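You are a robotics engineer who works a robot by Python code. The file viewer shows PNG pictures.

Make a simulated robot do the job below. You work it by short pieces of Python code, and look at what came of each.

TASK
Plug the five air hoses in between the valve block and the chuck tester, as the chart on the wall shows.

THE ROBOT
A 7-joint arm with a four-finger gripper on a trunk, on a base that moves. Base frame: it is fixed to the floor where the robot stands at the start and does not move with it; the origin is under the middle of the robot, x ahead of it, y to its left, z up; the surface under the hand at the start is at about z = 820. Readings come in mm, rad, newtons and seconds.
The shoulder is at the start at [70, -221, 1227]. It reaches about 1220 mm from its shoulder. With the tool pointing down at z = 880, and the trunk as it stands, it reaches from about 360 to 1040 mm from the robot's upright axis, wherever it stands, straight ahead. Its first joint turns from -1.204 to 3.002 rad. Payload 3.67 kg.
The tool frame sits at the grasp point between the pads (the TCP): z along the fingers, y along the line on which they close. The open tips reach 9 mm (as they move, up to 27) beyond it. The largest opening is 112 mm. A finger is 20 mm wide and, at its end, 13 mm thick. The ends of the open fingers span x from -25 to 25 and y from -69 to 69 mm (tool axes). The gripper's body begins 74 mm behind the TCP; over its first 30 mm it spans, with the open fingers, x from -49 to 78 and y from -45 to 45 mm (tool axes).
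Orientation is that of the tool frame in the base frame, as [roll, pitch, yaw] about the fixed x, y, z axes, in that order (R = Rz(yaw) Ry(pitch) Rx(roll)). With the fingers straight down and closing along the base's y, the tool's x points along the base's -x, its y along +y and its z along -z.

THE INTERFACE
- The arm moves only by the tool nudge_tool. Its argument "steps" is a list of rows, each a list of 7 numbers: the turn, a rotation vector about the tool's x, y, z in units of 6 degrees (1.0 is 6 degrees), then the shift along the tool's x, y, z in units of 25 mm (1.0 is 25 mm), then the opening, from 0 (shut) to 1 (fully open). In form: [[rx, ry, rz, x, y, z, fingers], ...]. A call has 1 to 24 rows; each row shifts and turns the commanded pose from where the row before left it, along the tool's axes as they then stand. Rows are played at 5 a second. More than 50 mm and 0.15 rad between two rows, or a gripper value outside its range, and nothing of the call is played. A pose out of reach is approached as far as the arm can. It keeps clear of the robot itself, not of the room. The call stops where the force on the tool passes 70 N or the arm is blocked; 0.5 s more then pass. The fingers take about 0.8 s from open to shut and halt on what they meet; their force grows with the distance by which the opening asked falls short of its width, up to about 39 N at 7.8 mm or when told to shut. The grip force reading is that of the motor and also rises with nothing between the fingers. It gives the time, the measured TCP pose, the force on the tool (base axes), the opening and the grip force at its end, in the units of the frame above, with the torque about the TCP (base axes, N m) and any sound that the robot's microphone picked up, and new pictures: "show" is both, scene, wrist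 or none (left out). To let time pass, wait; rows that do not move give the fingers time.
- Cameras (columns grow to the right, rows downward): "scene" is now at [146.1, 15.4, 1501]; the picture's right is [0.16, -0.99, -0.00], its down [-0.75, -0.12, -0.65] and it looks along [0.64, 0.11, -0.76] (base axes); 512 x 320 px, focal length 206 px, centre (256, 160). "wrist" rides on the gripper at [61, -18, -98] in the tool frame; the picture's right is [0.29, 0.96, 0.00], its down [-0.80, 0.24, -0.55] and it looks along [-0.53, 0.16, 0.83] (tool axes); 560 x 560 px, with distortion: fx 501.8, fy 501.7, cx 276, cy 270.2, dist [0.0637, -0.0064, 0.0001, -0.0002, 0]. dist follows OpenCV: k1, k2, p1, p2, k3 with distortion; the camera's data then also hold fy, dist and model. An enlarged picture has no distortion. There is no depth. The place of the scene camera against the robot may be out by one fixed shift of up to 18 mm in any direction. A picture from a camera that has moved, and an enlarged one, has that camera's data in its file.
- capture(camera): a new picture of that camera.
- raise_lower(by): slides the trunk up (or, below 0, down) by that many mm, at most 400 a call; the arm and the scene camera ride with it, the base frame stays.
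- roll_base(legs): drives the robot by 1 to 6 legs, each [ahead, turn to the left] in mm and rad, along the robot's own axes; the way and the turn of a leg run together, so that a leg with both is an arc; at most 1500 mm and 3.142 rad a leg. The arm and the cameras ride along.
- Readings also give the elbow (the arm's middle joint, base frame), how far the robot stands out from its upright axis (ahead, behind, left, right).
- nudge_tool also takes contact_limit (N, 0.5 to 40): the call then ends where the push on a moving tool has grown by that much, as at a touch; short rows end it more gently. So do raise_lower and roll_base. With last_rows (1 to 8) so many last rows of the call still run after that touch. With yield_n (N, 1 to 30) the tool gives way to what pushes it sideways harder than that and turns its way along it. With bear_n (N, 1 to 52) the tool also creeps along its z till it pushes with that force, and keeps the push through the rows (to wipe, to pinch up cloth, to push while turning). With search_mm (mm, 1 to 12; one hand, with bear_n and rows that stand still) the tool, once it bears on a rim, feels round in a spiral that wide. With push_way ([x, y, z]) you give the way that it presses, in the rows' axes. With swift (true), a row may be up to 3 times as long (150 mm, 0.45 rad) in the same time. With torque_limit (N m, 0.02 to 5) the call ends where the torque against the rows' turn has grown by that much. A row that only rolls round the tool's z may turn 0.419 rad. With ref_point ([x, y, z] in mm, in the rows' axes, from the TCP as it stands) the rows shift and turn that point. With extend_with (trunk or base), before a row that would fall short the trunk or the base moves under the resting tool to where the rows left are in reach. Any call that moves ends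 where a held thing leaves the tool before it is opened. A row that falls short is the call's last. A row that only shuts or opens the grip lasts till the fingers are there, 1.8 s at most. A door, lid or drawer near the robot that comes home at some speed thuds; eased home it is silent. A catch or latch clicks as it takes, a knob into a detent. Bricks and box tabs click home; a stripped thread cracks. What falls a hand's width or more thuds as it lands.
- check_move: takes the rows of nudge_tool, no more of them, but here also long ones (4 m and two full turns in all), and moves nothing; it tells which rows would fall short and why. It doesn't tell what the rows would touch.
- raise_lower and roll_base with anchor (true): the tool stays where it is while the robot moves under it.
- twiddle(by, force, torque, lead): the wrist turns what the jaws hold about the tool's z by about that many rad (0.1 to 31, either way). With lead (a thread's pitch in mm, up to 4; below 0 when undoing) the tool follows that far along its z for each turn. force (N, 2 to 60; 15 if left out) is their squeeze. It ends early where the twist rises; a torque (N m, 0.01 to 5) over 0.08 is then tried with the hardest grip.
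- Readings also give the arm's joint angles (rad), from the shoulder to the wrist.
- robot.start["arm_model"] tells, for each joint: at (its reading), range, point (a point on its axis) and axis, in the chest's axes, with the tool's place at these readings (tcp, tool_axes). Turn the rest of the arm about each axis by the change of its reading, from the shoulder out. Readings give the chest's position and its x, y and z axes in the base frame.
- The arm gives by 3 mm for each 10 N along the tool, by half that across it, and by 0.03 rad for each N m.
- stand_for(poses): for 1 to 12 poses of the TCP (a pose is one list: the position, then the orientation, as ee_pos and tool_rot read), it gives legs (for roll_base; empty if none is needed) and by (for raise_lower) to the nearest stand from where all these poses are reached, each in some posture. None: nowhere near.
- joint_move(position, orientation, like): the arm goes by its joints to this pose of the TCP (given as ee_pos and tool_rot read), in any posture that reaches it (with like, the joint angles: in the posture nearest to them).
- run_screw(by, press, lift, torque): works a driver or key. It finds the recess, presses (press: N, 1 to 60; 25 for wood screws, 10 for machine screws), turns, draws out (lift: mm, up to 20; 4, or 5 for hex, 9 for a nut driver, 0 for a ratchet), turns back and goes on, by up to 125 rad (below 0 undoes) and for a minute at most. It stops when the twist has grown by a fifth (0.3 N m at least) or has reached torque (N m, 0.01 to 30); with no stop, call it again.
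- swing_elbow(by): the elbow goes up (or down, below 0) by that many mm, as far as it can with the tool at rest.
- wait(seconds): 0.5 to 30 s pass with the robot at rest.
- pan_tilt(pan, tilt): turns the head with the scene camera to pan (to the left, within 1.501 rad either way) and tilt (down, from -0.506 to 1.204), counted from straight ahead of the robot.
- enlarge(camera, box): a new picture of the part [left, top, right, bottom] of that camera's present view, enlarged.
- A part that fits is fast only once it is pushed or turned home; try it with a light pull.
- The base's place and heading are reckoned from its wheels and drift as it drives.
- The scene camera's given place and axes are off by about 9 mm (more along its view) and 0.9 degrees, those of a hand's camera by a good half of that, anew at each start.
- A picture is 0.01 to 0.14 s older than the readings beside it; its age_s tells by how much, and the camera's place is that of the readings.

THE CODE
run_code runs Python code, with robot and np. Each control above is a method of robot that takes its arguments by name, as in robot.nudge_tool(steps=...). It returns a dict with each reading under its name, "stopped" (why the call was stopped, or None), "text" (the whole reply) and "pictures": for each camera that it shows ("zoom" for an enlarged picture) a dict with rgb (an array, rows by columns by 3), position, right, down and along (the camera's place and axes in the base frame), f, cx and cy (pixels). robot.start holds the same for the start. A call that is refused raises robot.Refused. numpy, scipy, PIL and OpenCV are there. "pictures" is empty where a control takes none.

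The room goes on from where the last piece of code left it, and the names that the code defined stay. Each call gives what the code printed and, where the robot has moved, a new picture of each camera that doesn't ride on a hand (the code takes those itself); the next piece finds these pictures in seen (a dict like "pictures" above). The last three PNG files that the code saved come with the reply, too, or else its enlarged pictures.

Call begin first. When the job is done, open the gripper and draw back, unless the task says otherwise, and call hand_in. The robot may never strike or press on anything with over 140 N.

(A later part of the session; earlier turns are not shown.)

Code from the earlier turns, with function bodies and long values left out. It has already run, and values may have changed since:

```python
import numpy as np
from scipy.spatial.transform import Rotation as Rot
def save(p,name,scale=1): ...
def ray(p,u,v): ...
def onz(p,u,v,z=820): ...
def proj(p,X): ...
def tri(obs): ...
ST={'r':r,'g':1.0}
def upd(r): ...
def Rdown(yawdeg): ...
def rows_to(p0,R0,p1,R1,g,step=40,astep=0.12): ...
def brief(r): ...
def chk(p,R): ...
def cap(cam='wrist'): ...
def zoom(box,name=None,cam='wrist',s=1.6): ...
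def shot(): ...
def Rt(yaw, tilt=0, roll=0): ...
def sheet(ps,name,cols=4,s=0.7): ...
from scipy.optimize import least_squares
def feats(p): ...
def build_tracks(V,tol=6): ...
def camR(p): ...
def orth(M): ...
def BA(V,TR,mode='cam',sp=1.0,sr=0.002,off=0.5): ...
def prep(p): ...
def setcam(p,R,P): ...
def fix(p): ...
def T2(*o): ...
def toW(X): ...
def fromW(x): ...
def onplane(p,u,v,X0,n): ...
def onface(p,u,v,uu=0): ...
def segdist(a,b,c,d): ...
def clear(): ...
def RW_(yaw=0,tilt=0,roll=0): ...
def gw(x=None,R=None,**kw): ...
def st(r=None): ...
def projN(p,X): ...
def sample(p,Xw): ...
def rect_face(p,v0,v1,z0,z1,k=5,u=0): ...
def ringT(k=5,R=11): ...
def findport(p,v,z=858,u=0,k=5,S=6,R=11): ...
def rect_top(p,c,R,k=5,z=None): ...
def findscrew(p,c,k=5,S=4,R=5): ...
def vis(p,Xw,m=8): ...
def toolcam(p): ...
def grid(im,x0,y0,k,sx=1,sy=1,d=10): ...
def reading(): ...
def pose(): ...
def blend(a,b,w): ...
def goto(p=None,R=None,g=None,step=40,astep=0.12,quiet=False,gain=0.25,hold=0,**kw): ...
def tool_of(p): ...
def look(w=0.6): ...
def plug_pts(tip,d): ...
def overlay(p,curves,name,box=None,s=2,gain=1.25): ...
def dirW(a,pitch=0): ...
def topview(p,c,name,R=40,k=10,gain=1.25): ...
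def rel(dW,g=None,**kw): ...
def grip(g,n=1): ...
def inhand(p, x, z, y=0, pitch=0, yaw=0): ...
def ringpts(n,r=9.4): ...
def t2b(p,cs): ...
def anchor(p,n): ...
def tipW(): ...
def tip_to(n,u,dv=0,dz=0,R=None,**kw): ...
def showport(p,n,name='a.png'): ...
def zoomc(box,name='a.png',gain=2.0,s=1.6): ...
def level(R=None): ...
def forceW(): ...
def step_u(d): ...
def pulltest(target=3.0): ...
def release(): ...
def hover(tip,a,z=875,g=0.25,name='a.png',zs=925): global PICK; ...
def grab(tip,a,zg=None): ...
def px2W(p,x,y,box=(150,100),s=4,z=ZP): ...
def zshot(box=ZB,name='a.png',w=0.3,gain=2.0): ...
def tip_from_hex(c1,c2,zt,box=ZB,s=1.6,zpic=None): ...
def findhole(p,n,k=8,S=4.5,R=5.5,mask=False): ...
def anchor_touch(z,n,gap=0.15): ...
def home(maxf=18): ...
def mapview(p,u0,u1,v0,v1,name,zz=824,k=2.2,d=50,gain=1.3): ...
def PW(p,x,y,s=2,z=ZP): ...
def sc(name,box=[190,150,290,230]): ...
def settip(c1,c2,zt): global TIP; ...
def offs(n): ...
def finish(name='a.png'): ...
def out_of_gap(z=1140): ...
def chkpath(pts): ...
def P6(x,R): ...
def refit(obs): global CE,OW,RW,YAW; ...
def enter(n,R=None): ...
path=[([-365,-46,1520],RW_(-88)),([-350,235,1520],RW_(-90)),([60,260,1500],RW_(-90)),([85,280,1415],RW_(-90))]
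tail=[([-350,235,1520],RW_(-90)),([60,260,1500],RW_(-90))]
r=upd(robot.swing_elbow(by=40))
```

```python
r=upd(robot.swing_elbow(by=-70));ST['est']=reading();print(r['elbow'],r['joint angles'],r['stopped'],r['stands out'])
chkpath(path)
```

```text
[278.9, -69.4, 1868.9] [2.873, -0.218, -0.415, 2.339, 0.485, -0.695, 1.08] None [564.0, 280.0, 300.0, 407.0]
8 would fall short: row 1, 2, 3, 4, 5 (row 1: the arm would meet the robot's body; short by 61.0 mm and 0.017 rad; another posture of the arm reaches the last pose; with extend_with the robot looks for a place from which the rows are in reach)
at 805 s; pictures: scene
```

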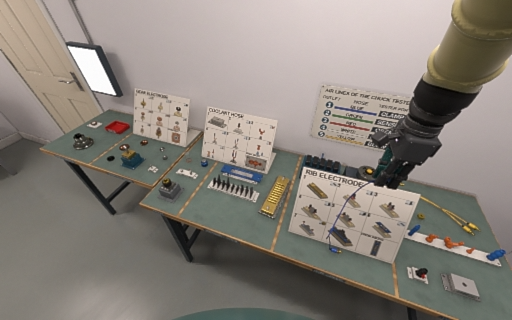

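```python
AM=robot.start['arm_model']
def FK(q):
    Rm=np.eye(3);t=np.zeros(3);pts=[];axs=[]
    for qi,q0,pt,ax in zip(q,AM['at'],AM['point'],AM['axis']):
        pt=np.array(pt);ax=np.array(ax);ax=ax/np.linalg.norm(ax)
        pts.append(Rm@pt+t);axs.append(Rm@ax)
        Rj=Rot.from_rotvec(ax*(qi-q0)).as_matrix()
        t=Rm@(pt-Rj@pt)+t;Rm=Rm@Rj
    return Rm@np.array(AM['tcp'])+t,Rm@np.array(AM['tool_axes']).T,np.array(pts),np.array(axs)
def selfmotion(q,dist):
    q=np.array(q,float);r=ST['r'];C=np.array(r['chest axes']).T;c0=np.array(r['chest position'])
    out=[]
    for i in range(int(dist/0.01)):
        P,Rr,pts,axs=FK(q);J=np.vstack([np.cross(axs,P-pts).T/500,axs.T]);n=np.linalg.svd(J)[2][-1]
        if i==0:
            if FK(q+0.01*n)[2][3][1]>pts[3][1]: n=-n
        elif n@prev<0: n=-n
        prev=n;q=q+0.01*n;out.append((q.copy(),C@FK(q)[2][3]+c0))
    return out
sm=selfmotion(ST['r']['joint angles'],2.0)
for q,e in sm[19::20]: print(q,e)
```

```text
[ 2.904 -0.145 -0.368  2.339  0.361 -0.66   1.203] [ 282.482 -105.663 1881.253]
[ 2.929 -0.075 -0.326  2.339  0.234 -0.636  1.329] [ 287.517 -142.062 1887.84 ]
[ 2.951 -0.007 -0.288  2.339  0.105 -0.623  1.457] [ 293.296 -177.311 1891.372]
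[ 2.97   0.061 -0.252  2.339 -0.025 -0.62   1.587] [ 299.827 -211.938 1892.148]
[ 2.986  0.13  -0.216  2.339 -0.156 -0.627  1.716] [ 307.198 -246.517 1890.235]
[ 3.001  0.201 -0.181  2.339 -0.285 -0.643  1.844] [ 315.57  -281.611 1885.47 ]
[ 3.014  0.276 -0.144  2.339 -0.412 -0.671  1.97 ] [ 325.165 -317.712 1877.45 ]
[ 3.024  0.357 -0.104  2.339 -0.535 -0.711  2.092] [ 336.251 -355.153 1865.531]
[ 3.032  0.445 -0.061  2.339 -0.654 -0.763  2.209] [ 349.092 -393.947 1848.87 ]
[ 3.036  0.541 -0.013  2.339 -0.764 -0.83   2.318] [ 363.873 -433.597 1826.566]
at 805 s; pictures: none, as the robot has not moved
```

```python
def FKw(q):
    r=ST['r'];C=np.array(r['chest axes']).T;c0=np.array(r['chest position'])
    P,Rr,pts,_=FK(q);return C@P+c0,C@Rr,C@pts[3]+c0
def IK(x,R,q0,q2=None):
    def f(q):
        P,Rr,e=FKw(q);return np.r_[P-fromW(x),500*Rot.from_matrix(R.T@Rr).as_rotvec(),100*(q[1]-q2)]
    s=least_squares(f,q0);return s.x,s.cost
q0=np.array(ST['r']['joint angles'])
for tgt in ([-365,60,1310],[-365,120,1310]):
  for q2 in (0.1,0.25):
    q,cst=IK(tgt,RW_(-80),[2.6,0.1,0.4,2.2,-0.5,-0.7,2.0],q2);print(tgt,q,round(cst,3),FKw(q)[2])
    print(np.array([toW(FKw(q0+(q-q0)*s)[0]) for s in np.linspace(0,1,5)]).round(0).tolist(),[round(np.degrees(np.arccos(-FKw(q0+(q-q0)*s)[1][2,2])),1) for s in np.linspace(0,1,5)])
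```

```text
[-365, 60, 1310] [ 2.957  0.1   -0.02   2.303 -0.156 -0.658  1.83 ] 0.0 [ 311.488 -219.341 1889.233]
code95:13: RuntimeWarning: invalid value encountered in arccos
  print(np.array([toW(FKw(q0+(q-q0)*s)[0]) for s in np.linspace(0,1,5)]).round(0).tolist(),[round(np.degrees(np.arccos(-FKw(q0+(q-q0)*s)[1][2,2])),1) for s in np.linspace(0,1,5)])
[[-363.0, -28.0, 1301.0], [-369.0, -8.0, 1295.0], [-371.0, 12.0, 1294.0], [-369.0, 35.0, 1299.0], [-365.0, 60.0, 1310.0]] [np.float64(0.0), np.float64(2.5), np.float64(3.3), np.float64(2.5), np.float64(nan)]
[-365, 60, 1310] [ 2.954  0.25   0.062  2.303 -0.405 -0.703  2.076] 0.0 [ 343.33  -285.935 1876.078]
[[-363.0, -28.0, 1301.0], [-375.0, -9.0, 1290.0], [-379.0, 12.0, 1288.0], [-375.0, 34.0, 1294.0], [-365.0, 60.0, 1310.0]] [np.float64(0.0), np.float64(4.5), np.float64(6.0), np.float64(4.5), np.float64(nan)]
[-365, 120, 1310] [ 2.913  0.1    0.117  2.259 -0.198 -0.676  1.992] 0.0 [ 328.886 -205.259 1883.542]
[[-363.0, -28.0, 1301.0], [-367.0, 6.0, 1291.0], [-369.0, 41.0, 1289.0], [-368.0, 79.0, 1295.0], [-365.0, 120.0, 1310.0]] [np.float64(0.0), np.float64(3.2), np.float64(4.3), np.float64(3.2), np.float64(nan)]
[-365, 120, 1310] [ 2.888  0.25   0.207  2.259 -0.445 -0.728  2.231] 0.0 [ 369.271 -267.505 1867.949]
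[[-363.0, -28.0, 1301.0], [-374.0, 6.0, 1284.0], [-379.0, 41.0, 1280.0], [-375.0, 79.0, 1288.0], [-365.0, 120.0, 1310.0]] [np.float64(0.0), np.float64(5.5), np.float64(7.4), np.float64(5.5), np.float64(nan)]
at 805 s; pictures: none, as the robot has not moved
```

```python
ps=P6([-365,120,1310],RW_(-80))
r=upd(robot.joint_move(position=ps[:3],orientation=ps[3:],like=[float(v) for v in q]));ST['est']=reading();st();print(r['elbow'],r['joint angles'],r['stopped'])
path=[([-365,120,1400],RW_(-80)),([-360,160,1520],RW_(-85)),([-350,235,1520],RW_(-90)),([60,260,1500],RW_(-90)),([85,280,1415],RW_(-90))]
chkpath(path)
zz=sc('c.png',[170,40,490,280]);
```

```text
t 807.4 W [-364.7  120.2 1309.8] ang [ -0.2   0.1 -79.7] F [ 1.3 -0.2 -0.5] w 17.4 gf 38.9 | forearm axis 485 wrist axis 294 cam 406 |  
[369.1, -270.7, 1865.6] [2.883, 0.26, 0.215, 2.253, -0.457, -0.74, 2.238] None
7 every row is in reach
at 807 s; pictures: scene, c.png
```

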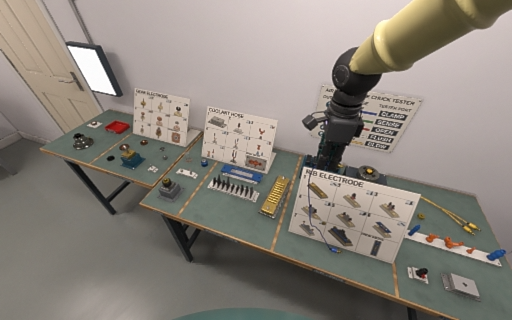

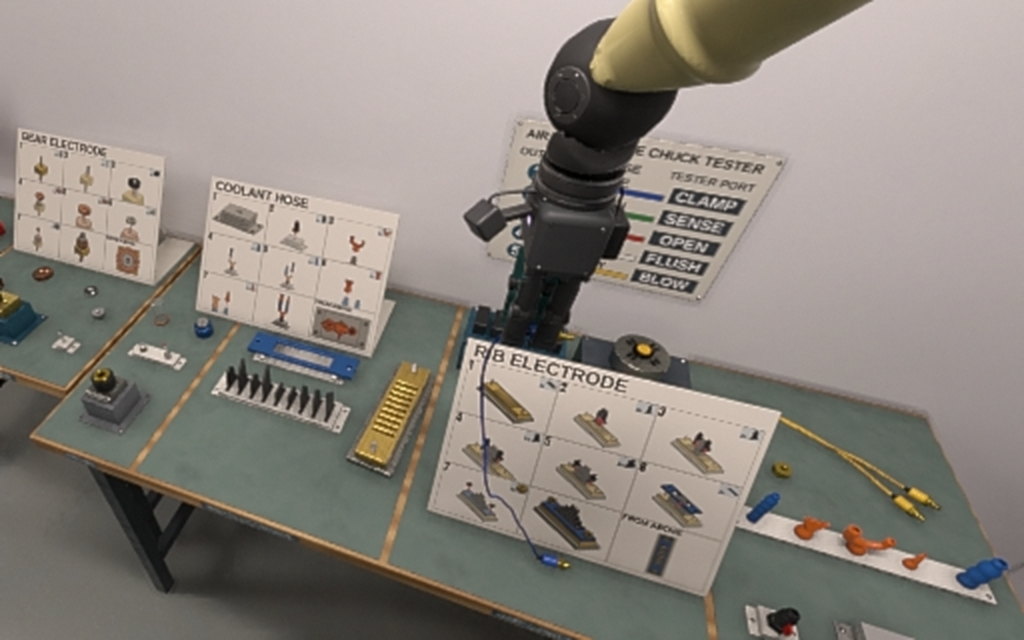

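```python
gw([-368,90,1400],RW_(-84),step=4)
gw([-365,110,1520],RW_(-90),step=7)
robot.wait(seconds=3)
zz=sc('a.png',[150,40,470,280]);
gw([-355,235,1525],step=8)
robot.wait(seconds=2)
gw([50,245,1515],step=9)
robot.wait(seconds=3)
gw([85,270,1430],step=6)
robot.wait(seconds=3)
zz=sc('b.png',[250,125,340,181]);
```

```text
t 812.6 W [-368.1   90.2 1400.3] ang [  0.   0. -84.] F [-0.7 -0.4  0.3] w 17.4 gf 38.8 | forearm axis 572 wrist axis 370 cam 484 |  
t 816.7 W [-365.   110.2 1520.1] ang [  0.1   0.1 -90.1] F [-0.5 -0.7 -0.5] w 17.4 gf 38.6 | forearm axis 685 wrist axis 476 cam 590 |  
t 823.4 W [-355.3  234.9 1524.8] ang [  0.1   0.1 -90.2] F [ 0.1  0.3 -0.5] w 17.4 gf 39.0 | forearm axis 689 wrist axis 479 cam 604 |  
t 835.9 W [  49.7  243.7 1515.2] ang [  0.1   0.1 -90.2] F [-0.6 -0.3 -0.5] w 17.4 gf 39.5 | forearm axis 605 wrist axis 495 cam 602 |  
t 842.8 W [  85.2  269.7 1430.5] ang [  0.1   0.2 -90.2] F [-0.8  0.3 -1. ] w 17.4 gf 38.7 | forearm axis 534 wrist axis 447 cam 549 |
at 846 s; pictures: scene, a.png, b.png
```

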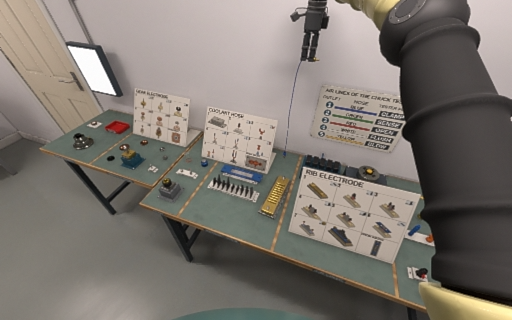

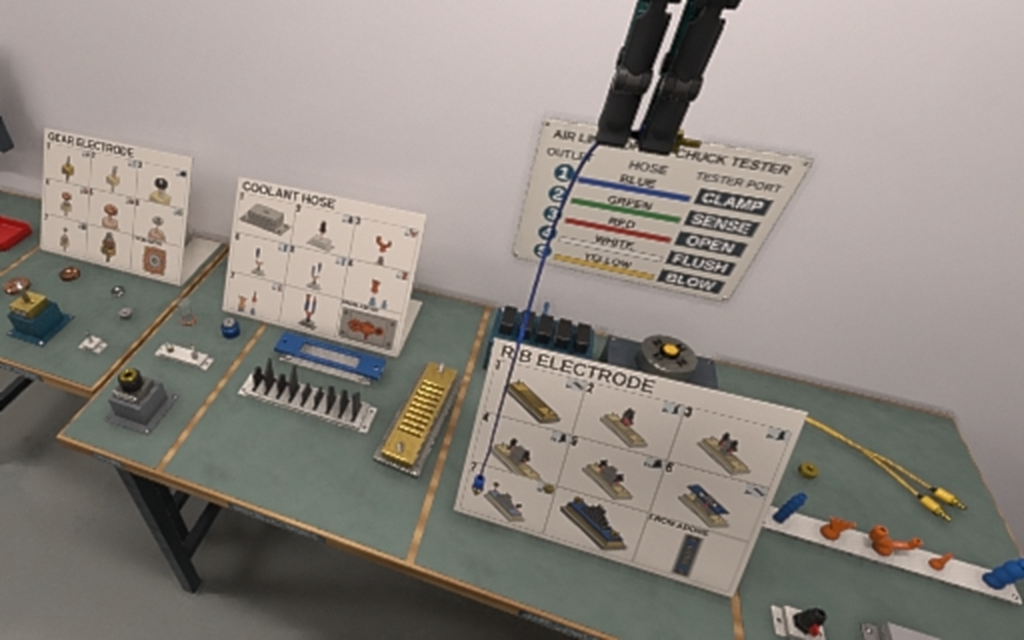

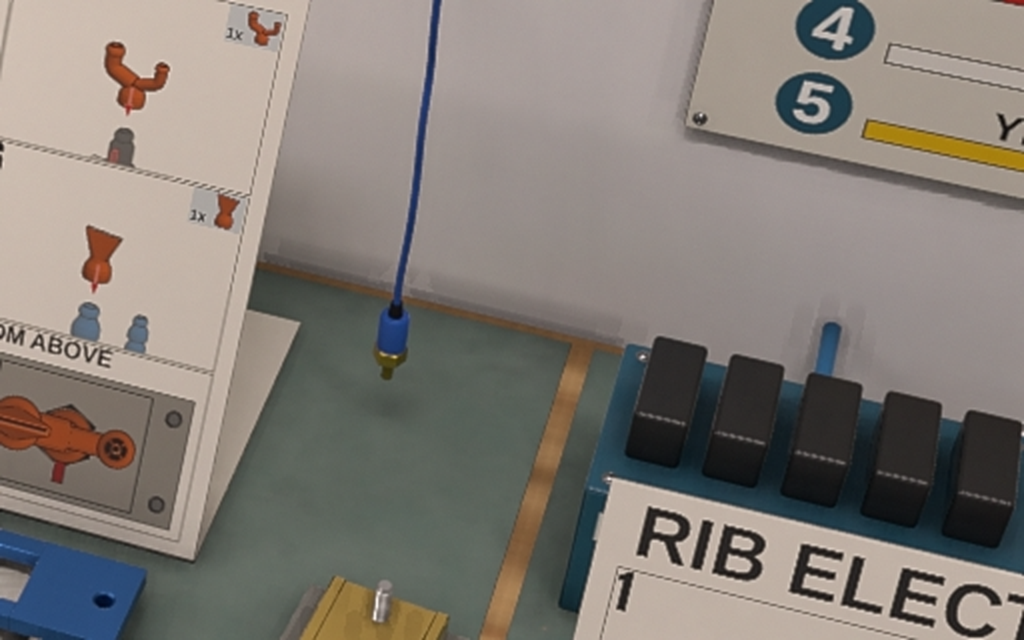

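```python
gw([85,270,1398],step=4)
gw([45,245,1360],step=4)
zz=sc('a.png',[250,135,340,191]);
gw([-10,215,1315],step=4)
gw([-60,145,1298],step=5)
zz=sc('b.png',[250,135,340,191]);
gw([-75,85,1250],step=5)
zz=sc('c.png',[250,135,340,191]);
```

```text
t 848.1 W [  85.   269.7 1398.3] ang [  0.1   0.2 -90.3] F [-0.2 -0.6 -0.6] w 17.4 gf 38.7 | forearm axis 520 wrist axis 423 cam 522 |  
t 851.8 W [  44.8  244.5 1360.5] ang [  0.1   0.2 -90.3] F [ 0.5 -0.6 -0.5] w 17.4 gf 38.9 | forearm axis 528 wrist axis 364 cam 464 |  
t 856.4 W [  -9.7  214.5 1315.3] ang [  0.1   0.2 -90.3] F [-0.3  0.  -1.1] w 17.4 gf 39.1 | forearm axis 486 wrist axis 291 cam 394 |  
t 860.5 W [ -59.4  144.  1298. ] ang [  0.1   0.2 -90.3] F [-0.3  0.9 -0.1] w 17.4 gf 38.7 | forearm axis 453 wrist axis 247 cam 348 |  
t 864.7 W [ -75.    84.4 1250.2] ang [  0.1   0.2 -90.3] F [-1.2 -0.1  0.4] w 17.4 gf 39.5 | forearm axis 403 wrist axis 197 cam 296 |
at 865 s; pictures: scene, a.png, b.png, c.png
```

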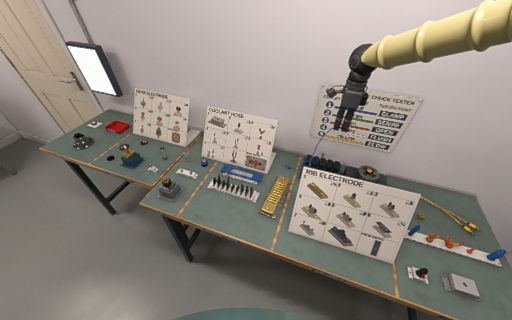

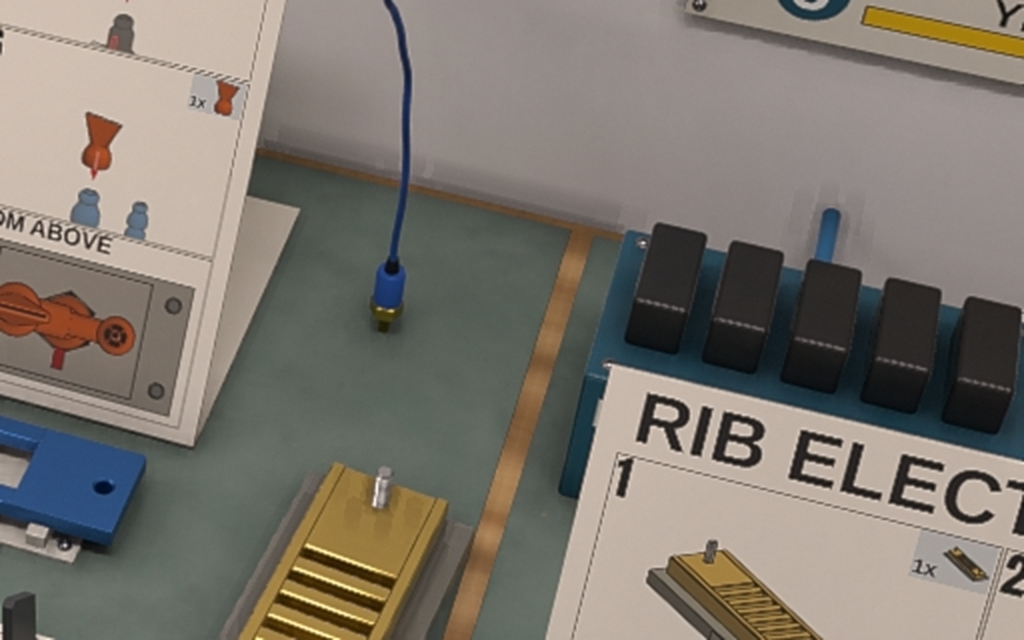

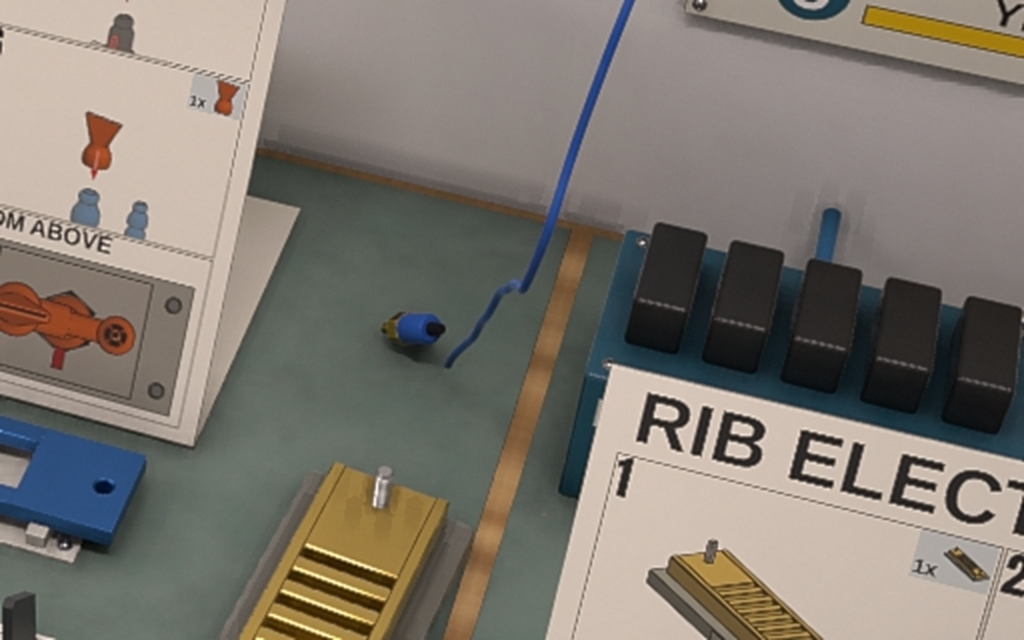

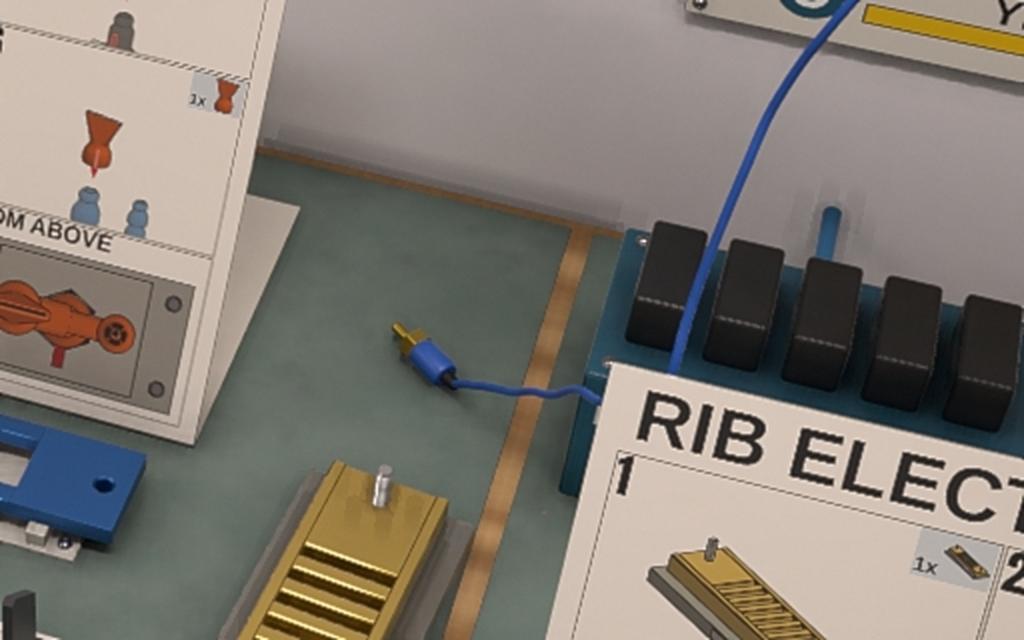

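```python
gw([-80,70,1130],step=8)
gw([-70,0,1020],step=8)
gw([-56,-91.7,950],step=7)
gw([-50,-91.7,935],RW_(0),step=7,astep=0.08)
gw([-55,-91.7,908],RW_(0),step=7)
zz=sc('b.png',[250,135,340,191]);
p,z=zshot(w=0.5,gain=1.5,name='c.png');save(p,'w.png',1.6)
```

```text
t 868.6 W [ -80.1   69.8 1130.8] ang [  0.1   0.3 -90.3] F [ 0.5 -0.4 -0.3] w 17.4 gf 38.4 | forearm axis 287 wrist axis 109 cam 182 |  
t 872.6 W [ -70.3   -0.1 1019.8] ang [  0.2   0.3 -90.3] F [ 0.1  0.2 -0.5] w 17.4 gf 38.8 | forearm axis 191 wrist axis 106 cam 102 |  
t 876.7 W [-55.  -91.8 949.7] ang [  0.2   0.2 -90.4] F [ 0.6 -0.4 -1.1] w 17.4 gf 38.9 | forearm axis 147 wrist axis 118 cam 101 |  
t 881.2 W [-50.1 -91.7 935.5] ang [-0. -0.  0.] F [-1.3 -0.6 -0.1] w 17.4 gf 39.3 | forearm axis 141 wrist axis 124 cam 60 |  
t 882.6 W [-54.6 -91.9 908.2] ang [-0. -0.  0.] F [ 0.5 -0.1 -0.4] w 17.4 gf 38.8 | forearm axis 120 wrist axis 119 cam 75 |
at 884 s; pictures: scene, b.png, c.png, w.png
```

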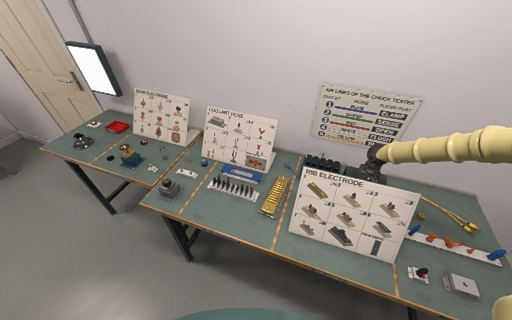

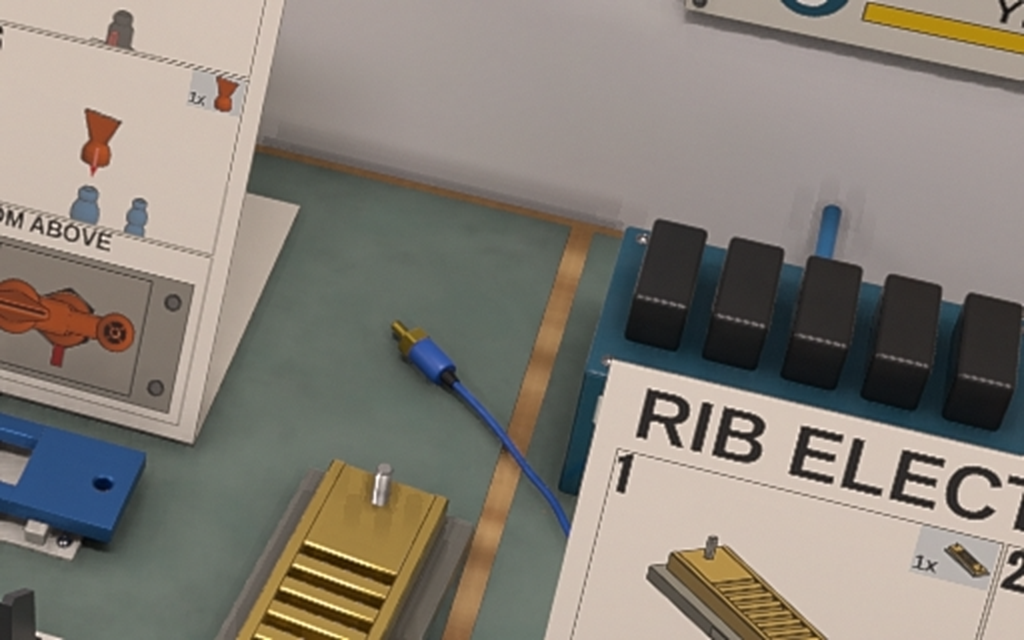

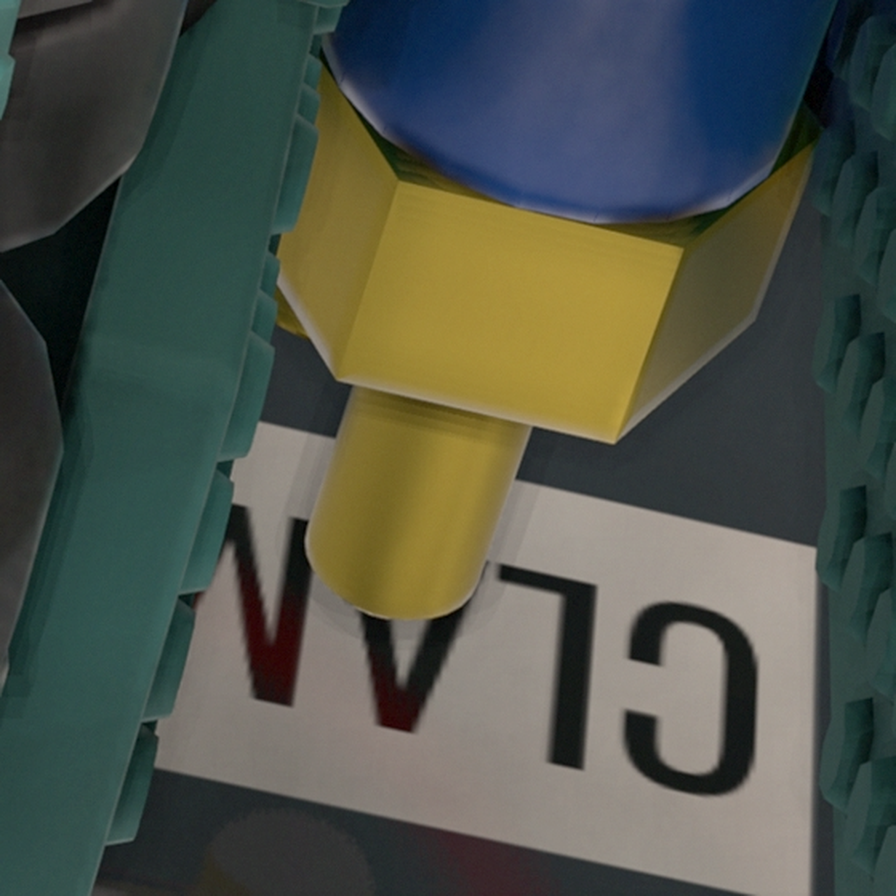

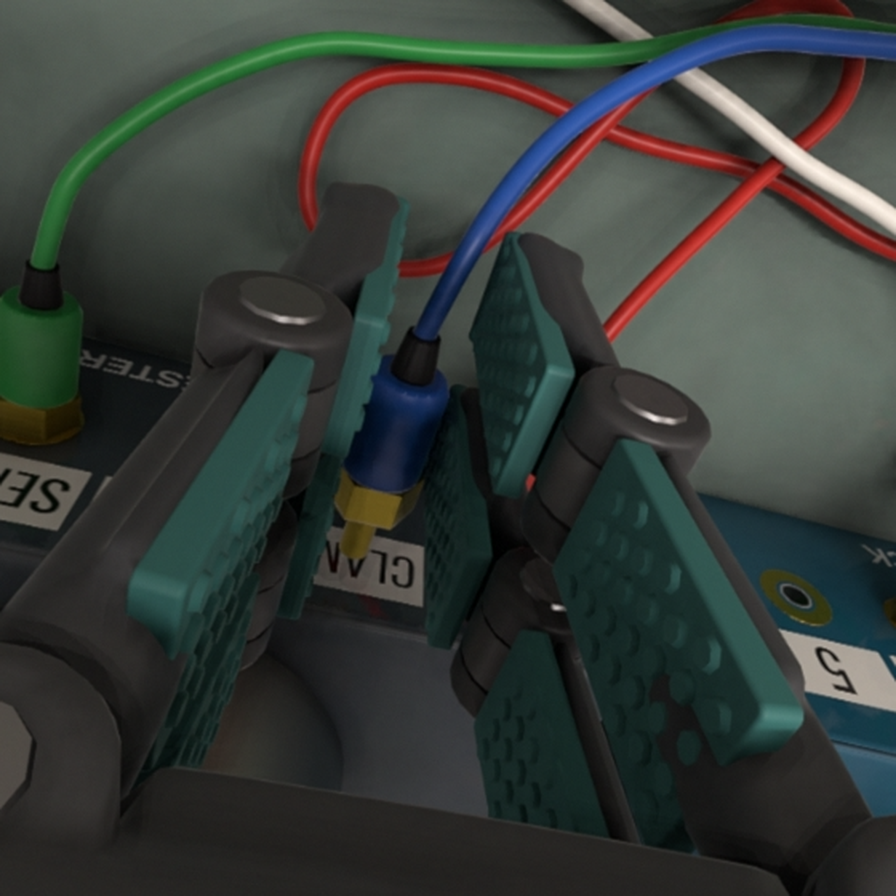

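```python
settip((336,379),(615,443),21.6)
ok=enter('CLAMP');print(ok,offs('CLAMP'),forceW())
if ok: print(finish())
```

```text
TIP [-44.831  -0.019  21.6  ]
t 885.6 W [-53.8 -91.7 881.4] ang [0. 0. 0.] F [1.1 0.8 0.3] w 17.4 gf 38.9 | forearm axis 104 wrist axis 120 cam 98 |  
   tip [-8. -0.  0.]
hole offset [ 0.    -0.375 -1.75 ] score 0.93
t 887.6 W [-49.3 -91.7 881.8] ang [0. 0. 0.] F [0.6 0.1 0. ] w 17.4 gf 38.8 | forearm axis 107 wrist axis 125 cam 100 |  
   tip [-3.5  0.   0.4]
hole offset [ 0.    -0.625 -0.375] score 0.89
  before [-3.335  0.749  0.583]
t 892.2 W [-37.8 -91.7 881.8] ang [-0. -0.  0.] F [-3.1 -0.7  1.7] w 17.4 gf 39.0 | forearm axis 114 wrist axis 136 cam 106 |  
   tip [8.  0.  0.4]
True [ 7.103 -0.145  0.054] [-3.263 -1.503  1.86 ]
t 897.0 W [-33.6 -92.1 881.2] ang [-0.1  0.   0. ] F [-9.  -0.6  4.4] w 17.4 gf 39.0 | forearm axis 117 wrist axis 140 cam 109 |  
  depth 12.2 [-7.9 -0.9  5. ] False
  >> heard: snap
t 899.2 W [-31.6 -92.1 881.7] ang [-0.1  0.   0. ] F [-10.1  -1.4   4.3] w 17.4 gf 38.4 | forearm axis 118 wrist axis 142 cam 110 |  
  depth 14.2 [-9.5 -0.5  3.4] True
t 901.0 W [-31.  -92.2 882. ] ang [-0.2  0.2  0.1] F [-13.7   1.    4.2] w 17.4 gf 38.6 | forearm axis 119 wrist axis 143 cam 110 |  
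  depth 14.8 [-13.7   0.2   4.1] True
  back -2.0 F [-8.6 -0.7  2.7]
  back -4.0 F [-3.5  0.7  2.2]
  back -5.4 F [ 0.1 -0.1 -0.3]
  back -6.1 F [ 2.3 -1.3  0.8]
  back -6.4 F [ 2.4 -0.7  1.4]
  back -6.7 F [ 2.6 -1.   1.3]
  back -7.0 F [ 5.1  0.2 -0.8]
snap True holds True
t 910.5 W [-32.5 -92.1 881.2] ang [-0.1 -0.2  0.1] F [-0.3 -1.  -0.1] w 24.0 gf 0.0 | forearm axis 117 wrist axis 141 cam 110 |  
t 911.9 W [-33.5 -92.1 906.2] ang [-0.1 -0.1  0.1] F [ 0.4  0.1 -0.1] w 24.0 gf 0.1 | forearm axis 132 wrist axis 140 cam 91 |  
True
at 912 s; pictures: scene, b.png, a.png
```

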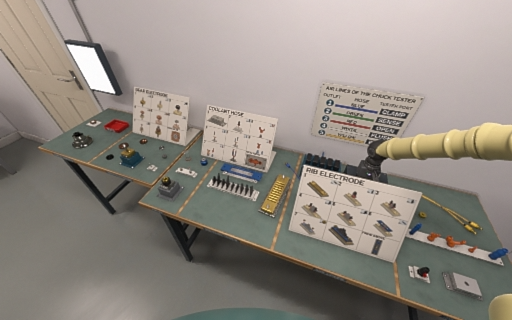

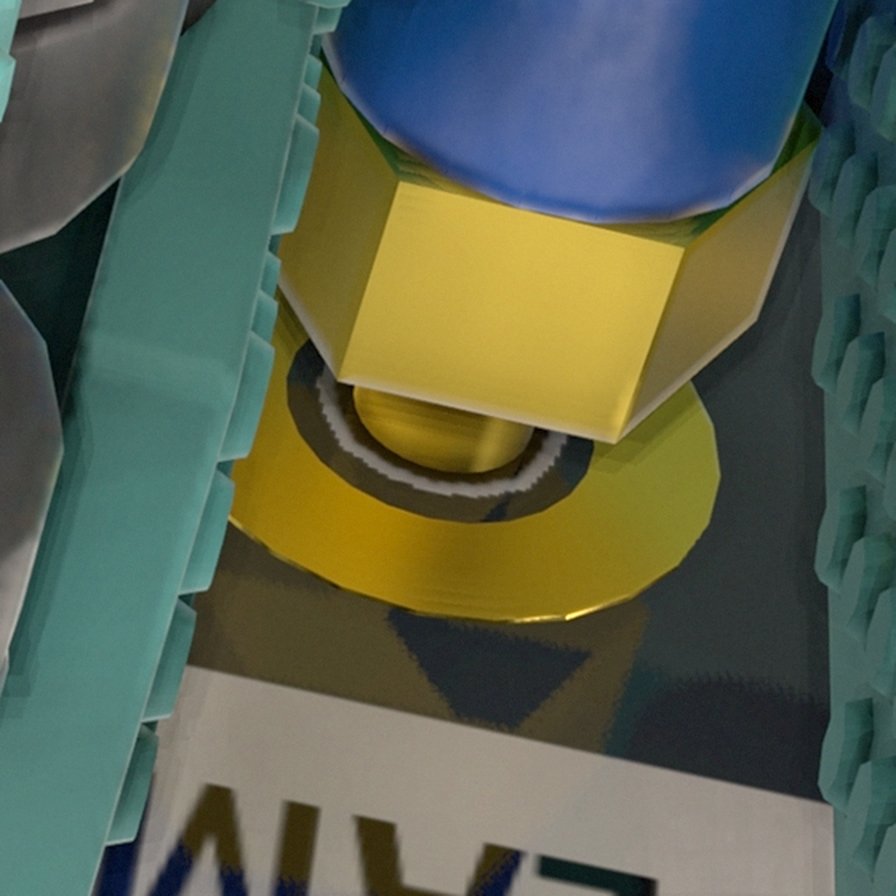

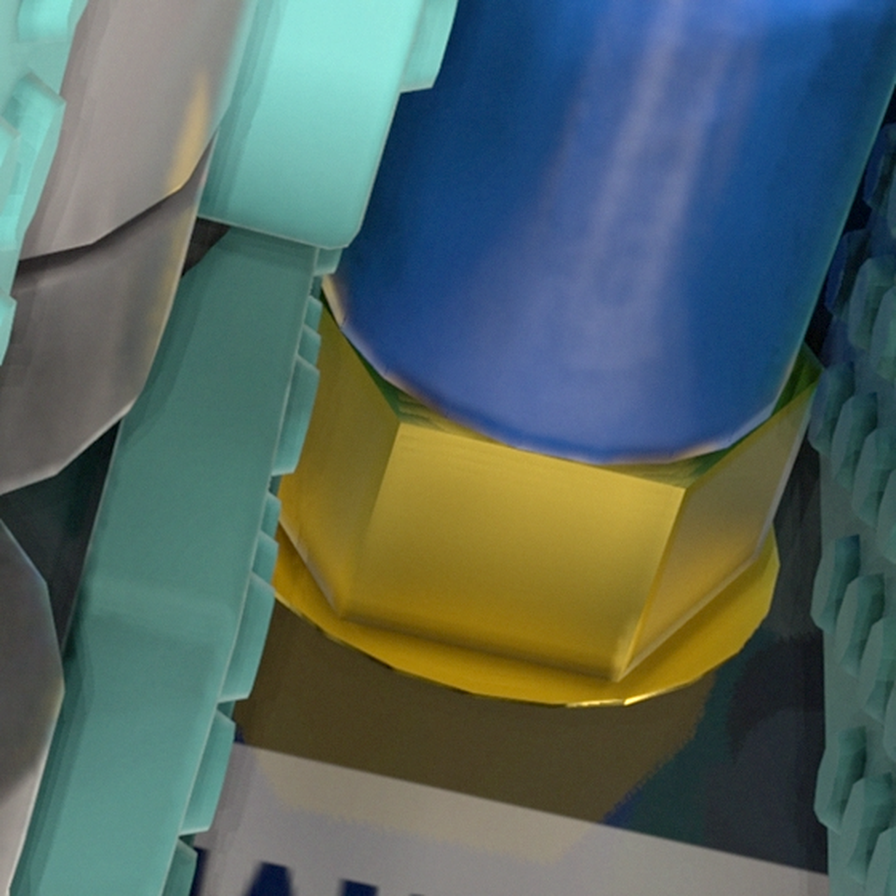

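```python
out_of_gap()
gw([-20,230,1140],RW_(45),step=35)
gw([10,250,1030],RW_(45),step=25)
p=look();save(p,'a.png',1.6)
mapview(p,-60,160,170,390,'b.png',k=4,zz=828,d=20);
```

```text
t 913.2 W [-36.2 -92.2 999.5] ang [0.1 0.1 0. ] F [-0.4 -0.1 -0.5] w 24.0 gf 0.0 | forearm axis 195 wrist axis 138 cam 73 |  
t 914.7 W [ -35.6  -92.5 1139.6] ang [ 0. -0.  0.] F [ 0.6 -0.1 -0.4] w 111.4 gf 0.0 | forearm axis 311 wrist axis 150 cam 185 |  
t 917.2 W [ -19.6  230.3 1140.9] ang [-0.  0. 45.] F [ 0.7  0.3 -0.3] w 111.4 gf 0.1 | forearm axis 326 wrist axis 179 cam 214 |  
t 918.8 W [   9.8  249.8 1030. ] ang [ 0.  0. 45.] F [-0.1  0.4 -0.3] w 111.4 gf 0.2 | forearm axis 249 wrist axis 203 cam 167 |
at 920 s; pictures: scene, a.png, b.png
```

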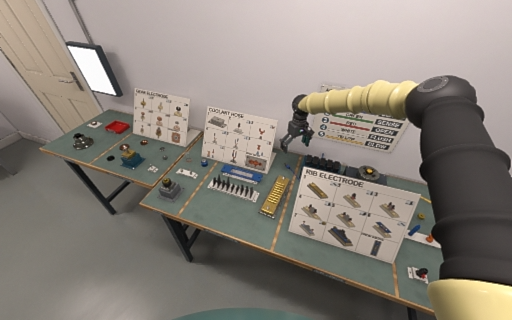

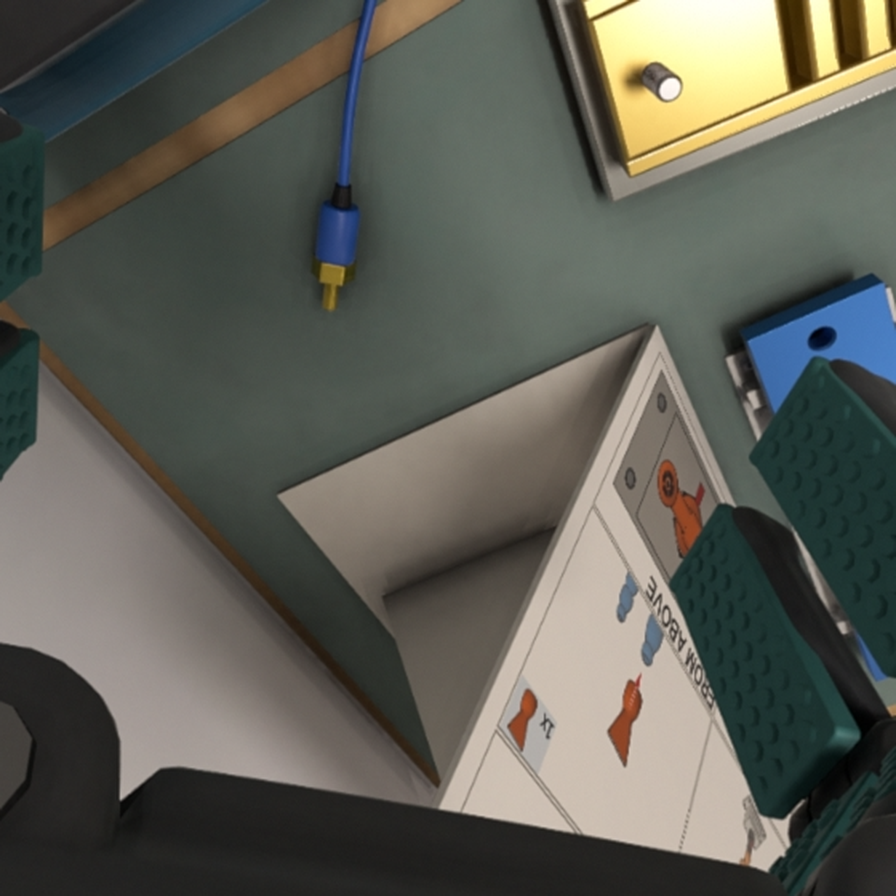

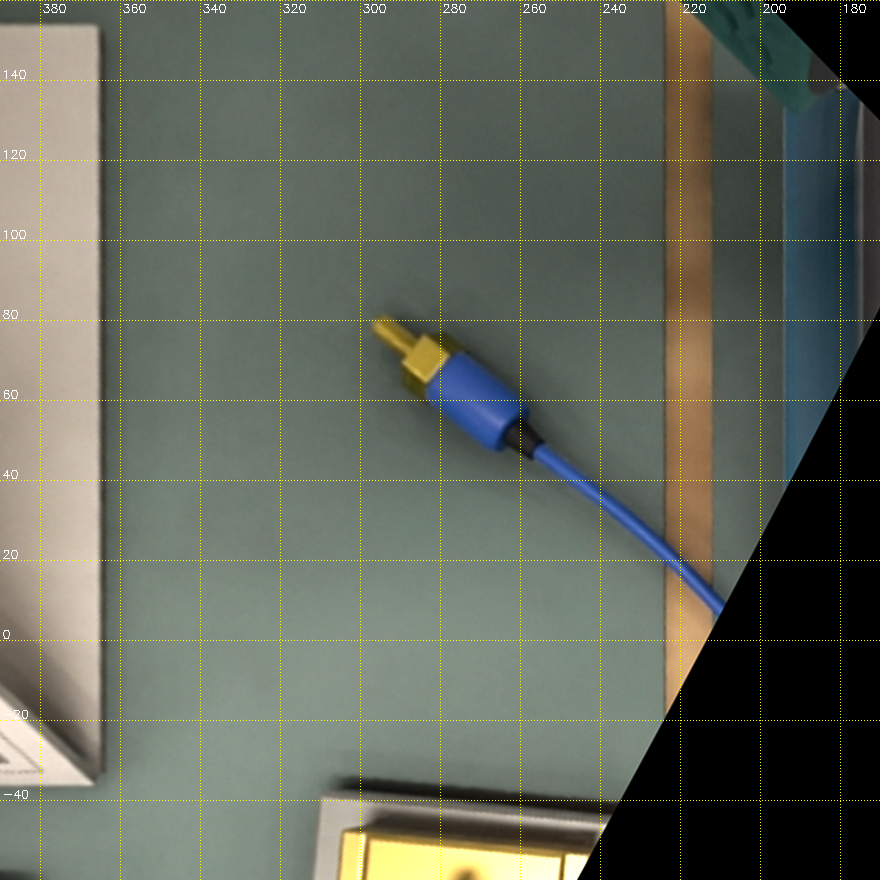

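```python
gw([52.2,261.7,1000],RW_(51.3),g=0.25,step=20,hold=2)
p=hover([79.6,295.0],51.3)
sc('b.png',[250,115,340,171]);
```

```text
t 921.1 W [ 52.3 261.5 999.9] ang [-0.  -0.1 51.3] F [ 0.2 -0.9  0. ] w 28.1 gf 0.1 | forearm axis 237 wrist axis 247 cam 207 |  
t 922.4 W [ 52.4 261.  925.4] ang [-0.  -0.1 51.3] F [-0.9  0.1  0. ] w 28.1 gf 0.2 | forearm axis 181 wrist axis 247 cam 209 |  
t 925.2 W [ 52.7 261.6 875.1] ang [-0.   0.1 51.3] F [0.3 0.1 0. ] w 28.1 gf 0.1 | forearm axis 140 wrist axis 247 cam 225 |  
t 926.3 W [ 53.  261.7 875.2] ang [-0.   0.1 51.3] F [-0.2 -0.1 -0.3] w 28.1 gf 0.0 | forearm axis 140 wrist axis 248 cam 225 |
at 926 s; pictures: scene, a.png, b.png
```

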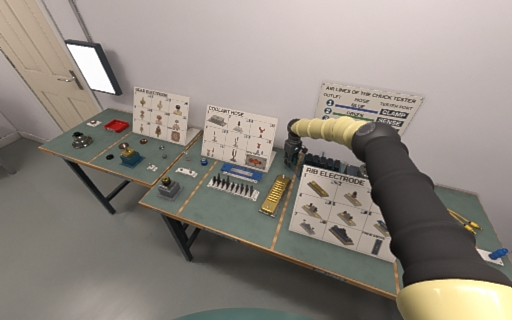

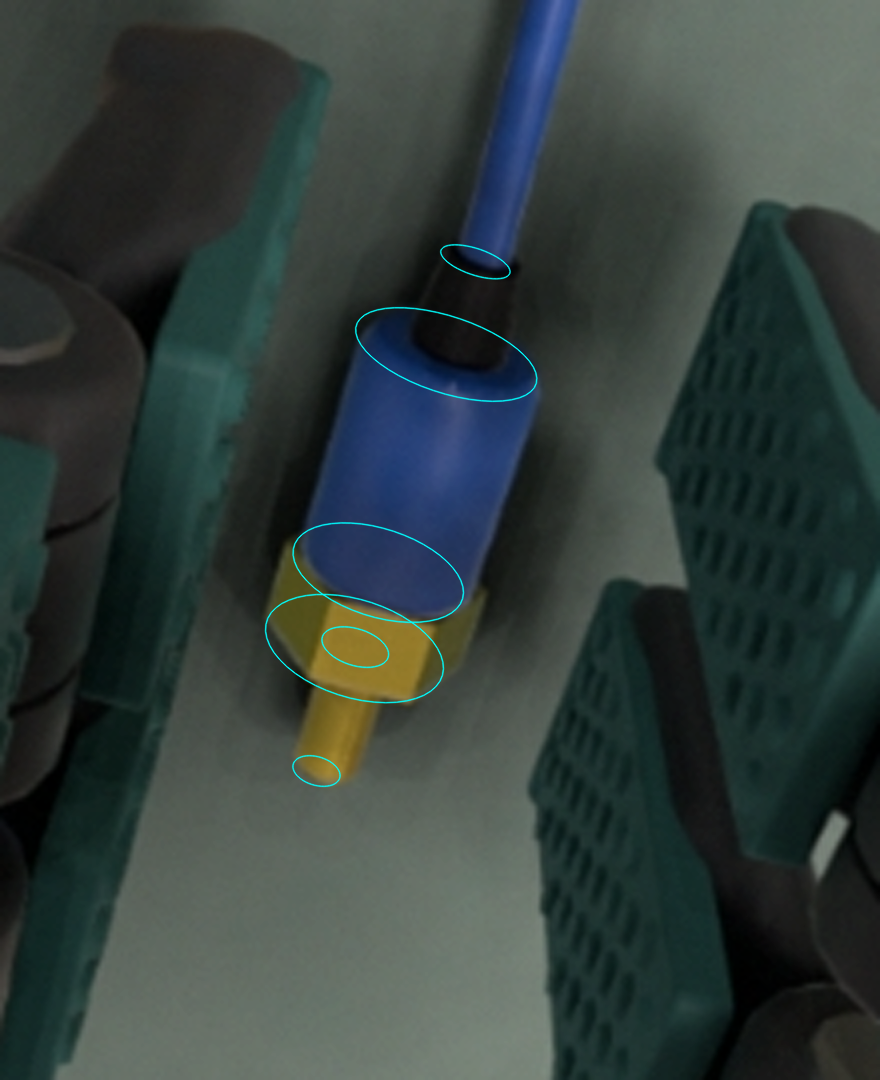

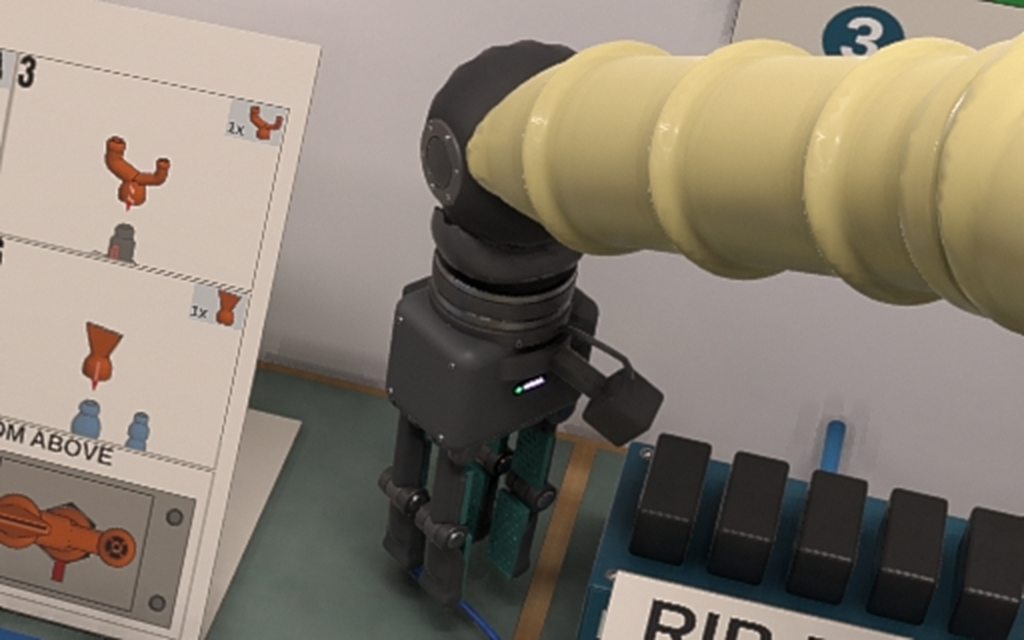

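```python
t=px2W(p,327,770)
grab(t+0.3*dirW(51.3),51.3)
ZT=toW(pose()[0])[2]-828;print(ZT)
gw([51,263,875],step=5)
gw([30,262,905],step=7,contact_limit=4)
gw([-20,250,928],step=8,contact_limit=4)
gw([-56,205,930],RW_(20),step=8,astep=0.08)
gw([-56,180,920],RW_(0),step=8,astep=0.08)
gw([-56,168.2,895],RW_(0),step=7,contact_limit=4)
p,z=zshot(w=0.5,gain=1.5,name='c.png');save(p,'w.png',1.6)
```

```text
t 927.3 W [ 51.9 261.8 859.7] ang [-0.   0.1 51.3] F [ 0.3 -0.4  0. ] w 28.1 gf 0.1 | forearm axis 129 wrist axis 247 cam 231 |  
t 928.8 W [ 51.8 261.9 849.7] ang [-0.   0.1 51.3] F [-0.2  0.1 -1. ] w 28.1 gf 0.2 | forearm axis 121 wrist axis 247 cam 236 |  
t 929.8 W [ 51.8 262.1 849.8] ang [-0.   0.1 51.3] F [ 0.6 -0.2  0.6] w 28.1 gf 0.0 | forearm axis 121 wrist axis 247 cam 236 |  
t 930.4 W [ 51.8 262.1 849.8] ang [-0.   0.1 51.3] F [-0.7 -0.7 -0.5] w 17.6 gf 12.9 | forearm axis 121 wrist axis 247 cam 236 |  
t 931.4 W [ 51.8 262.1 849.8] ang [-0.   0.1 51.3] F [-0.3 -0.1  0.1] w 17.6 gf 38.9 | forearm axis 121 wrist axis 247 cam 236 |  
21.75356326180463
t 933.0 W [ 51.  262.8 874.8] ang [-0.1  0.1 51.3] F [ 0.3  0.8 -0.5] w 17.6 gf 38.5 | forearm axis 140 wrist axis 246 cam 224 |  
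t 935.0 W [ 30.  261.6 905.5] ang [-0.1  0.1 51.3] F [ 0.8 -0.1 -0.1] w 17.6 gf 38.8 | forearm axis 163 wrist axis 226 cam 193 |  
t 937.6 W [-20.5 250.3 928.3] ang [-0.1  0.1 51.3] F [-0.2  0.5  0.2] w 17.6 gf 39.3 | forearm axis 163 wrist axis 175 cam 137 |  
t 939.6 W [-55.9 204.5 929.8] ang [ 0.  -0.  19.9] F [1.  0.4 1. ] w 17.6 gf 38.8 | forearm axis 142 wrist axis 127 cam 74 |  
t 941.0 W [-56.2 179.7 920.1] ang [-0. -0.  0.] F [ 0.4 -0.2  0.6] w 17.6 gf 38.9 | forearm axis 136 wrist axis 125 cam 70 |  
t 942.5 W [-56.3 168.5 895.1] ang [-0. -0.  0.] F [ 0.4  0.6 -0.2] w 17.6 gf 38.8 | forearm axis 122 wrist axis 124 cam 89 |
at 944 s; pictures: scene, c.png, w.png
```

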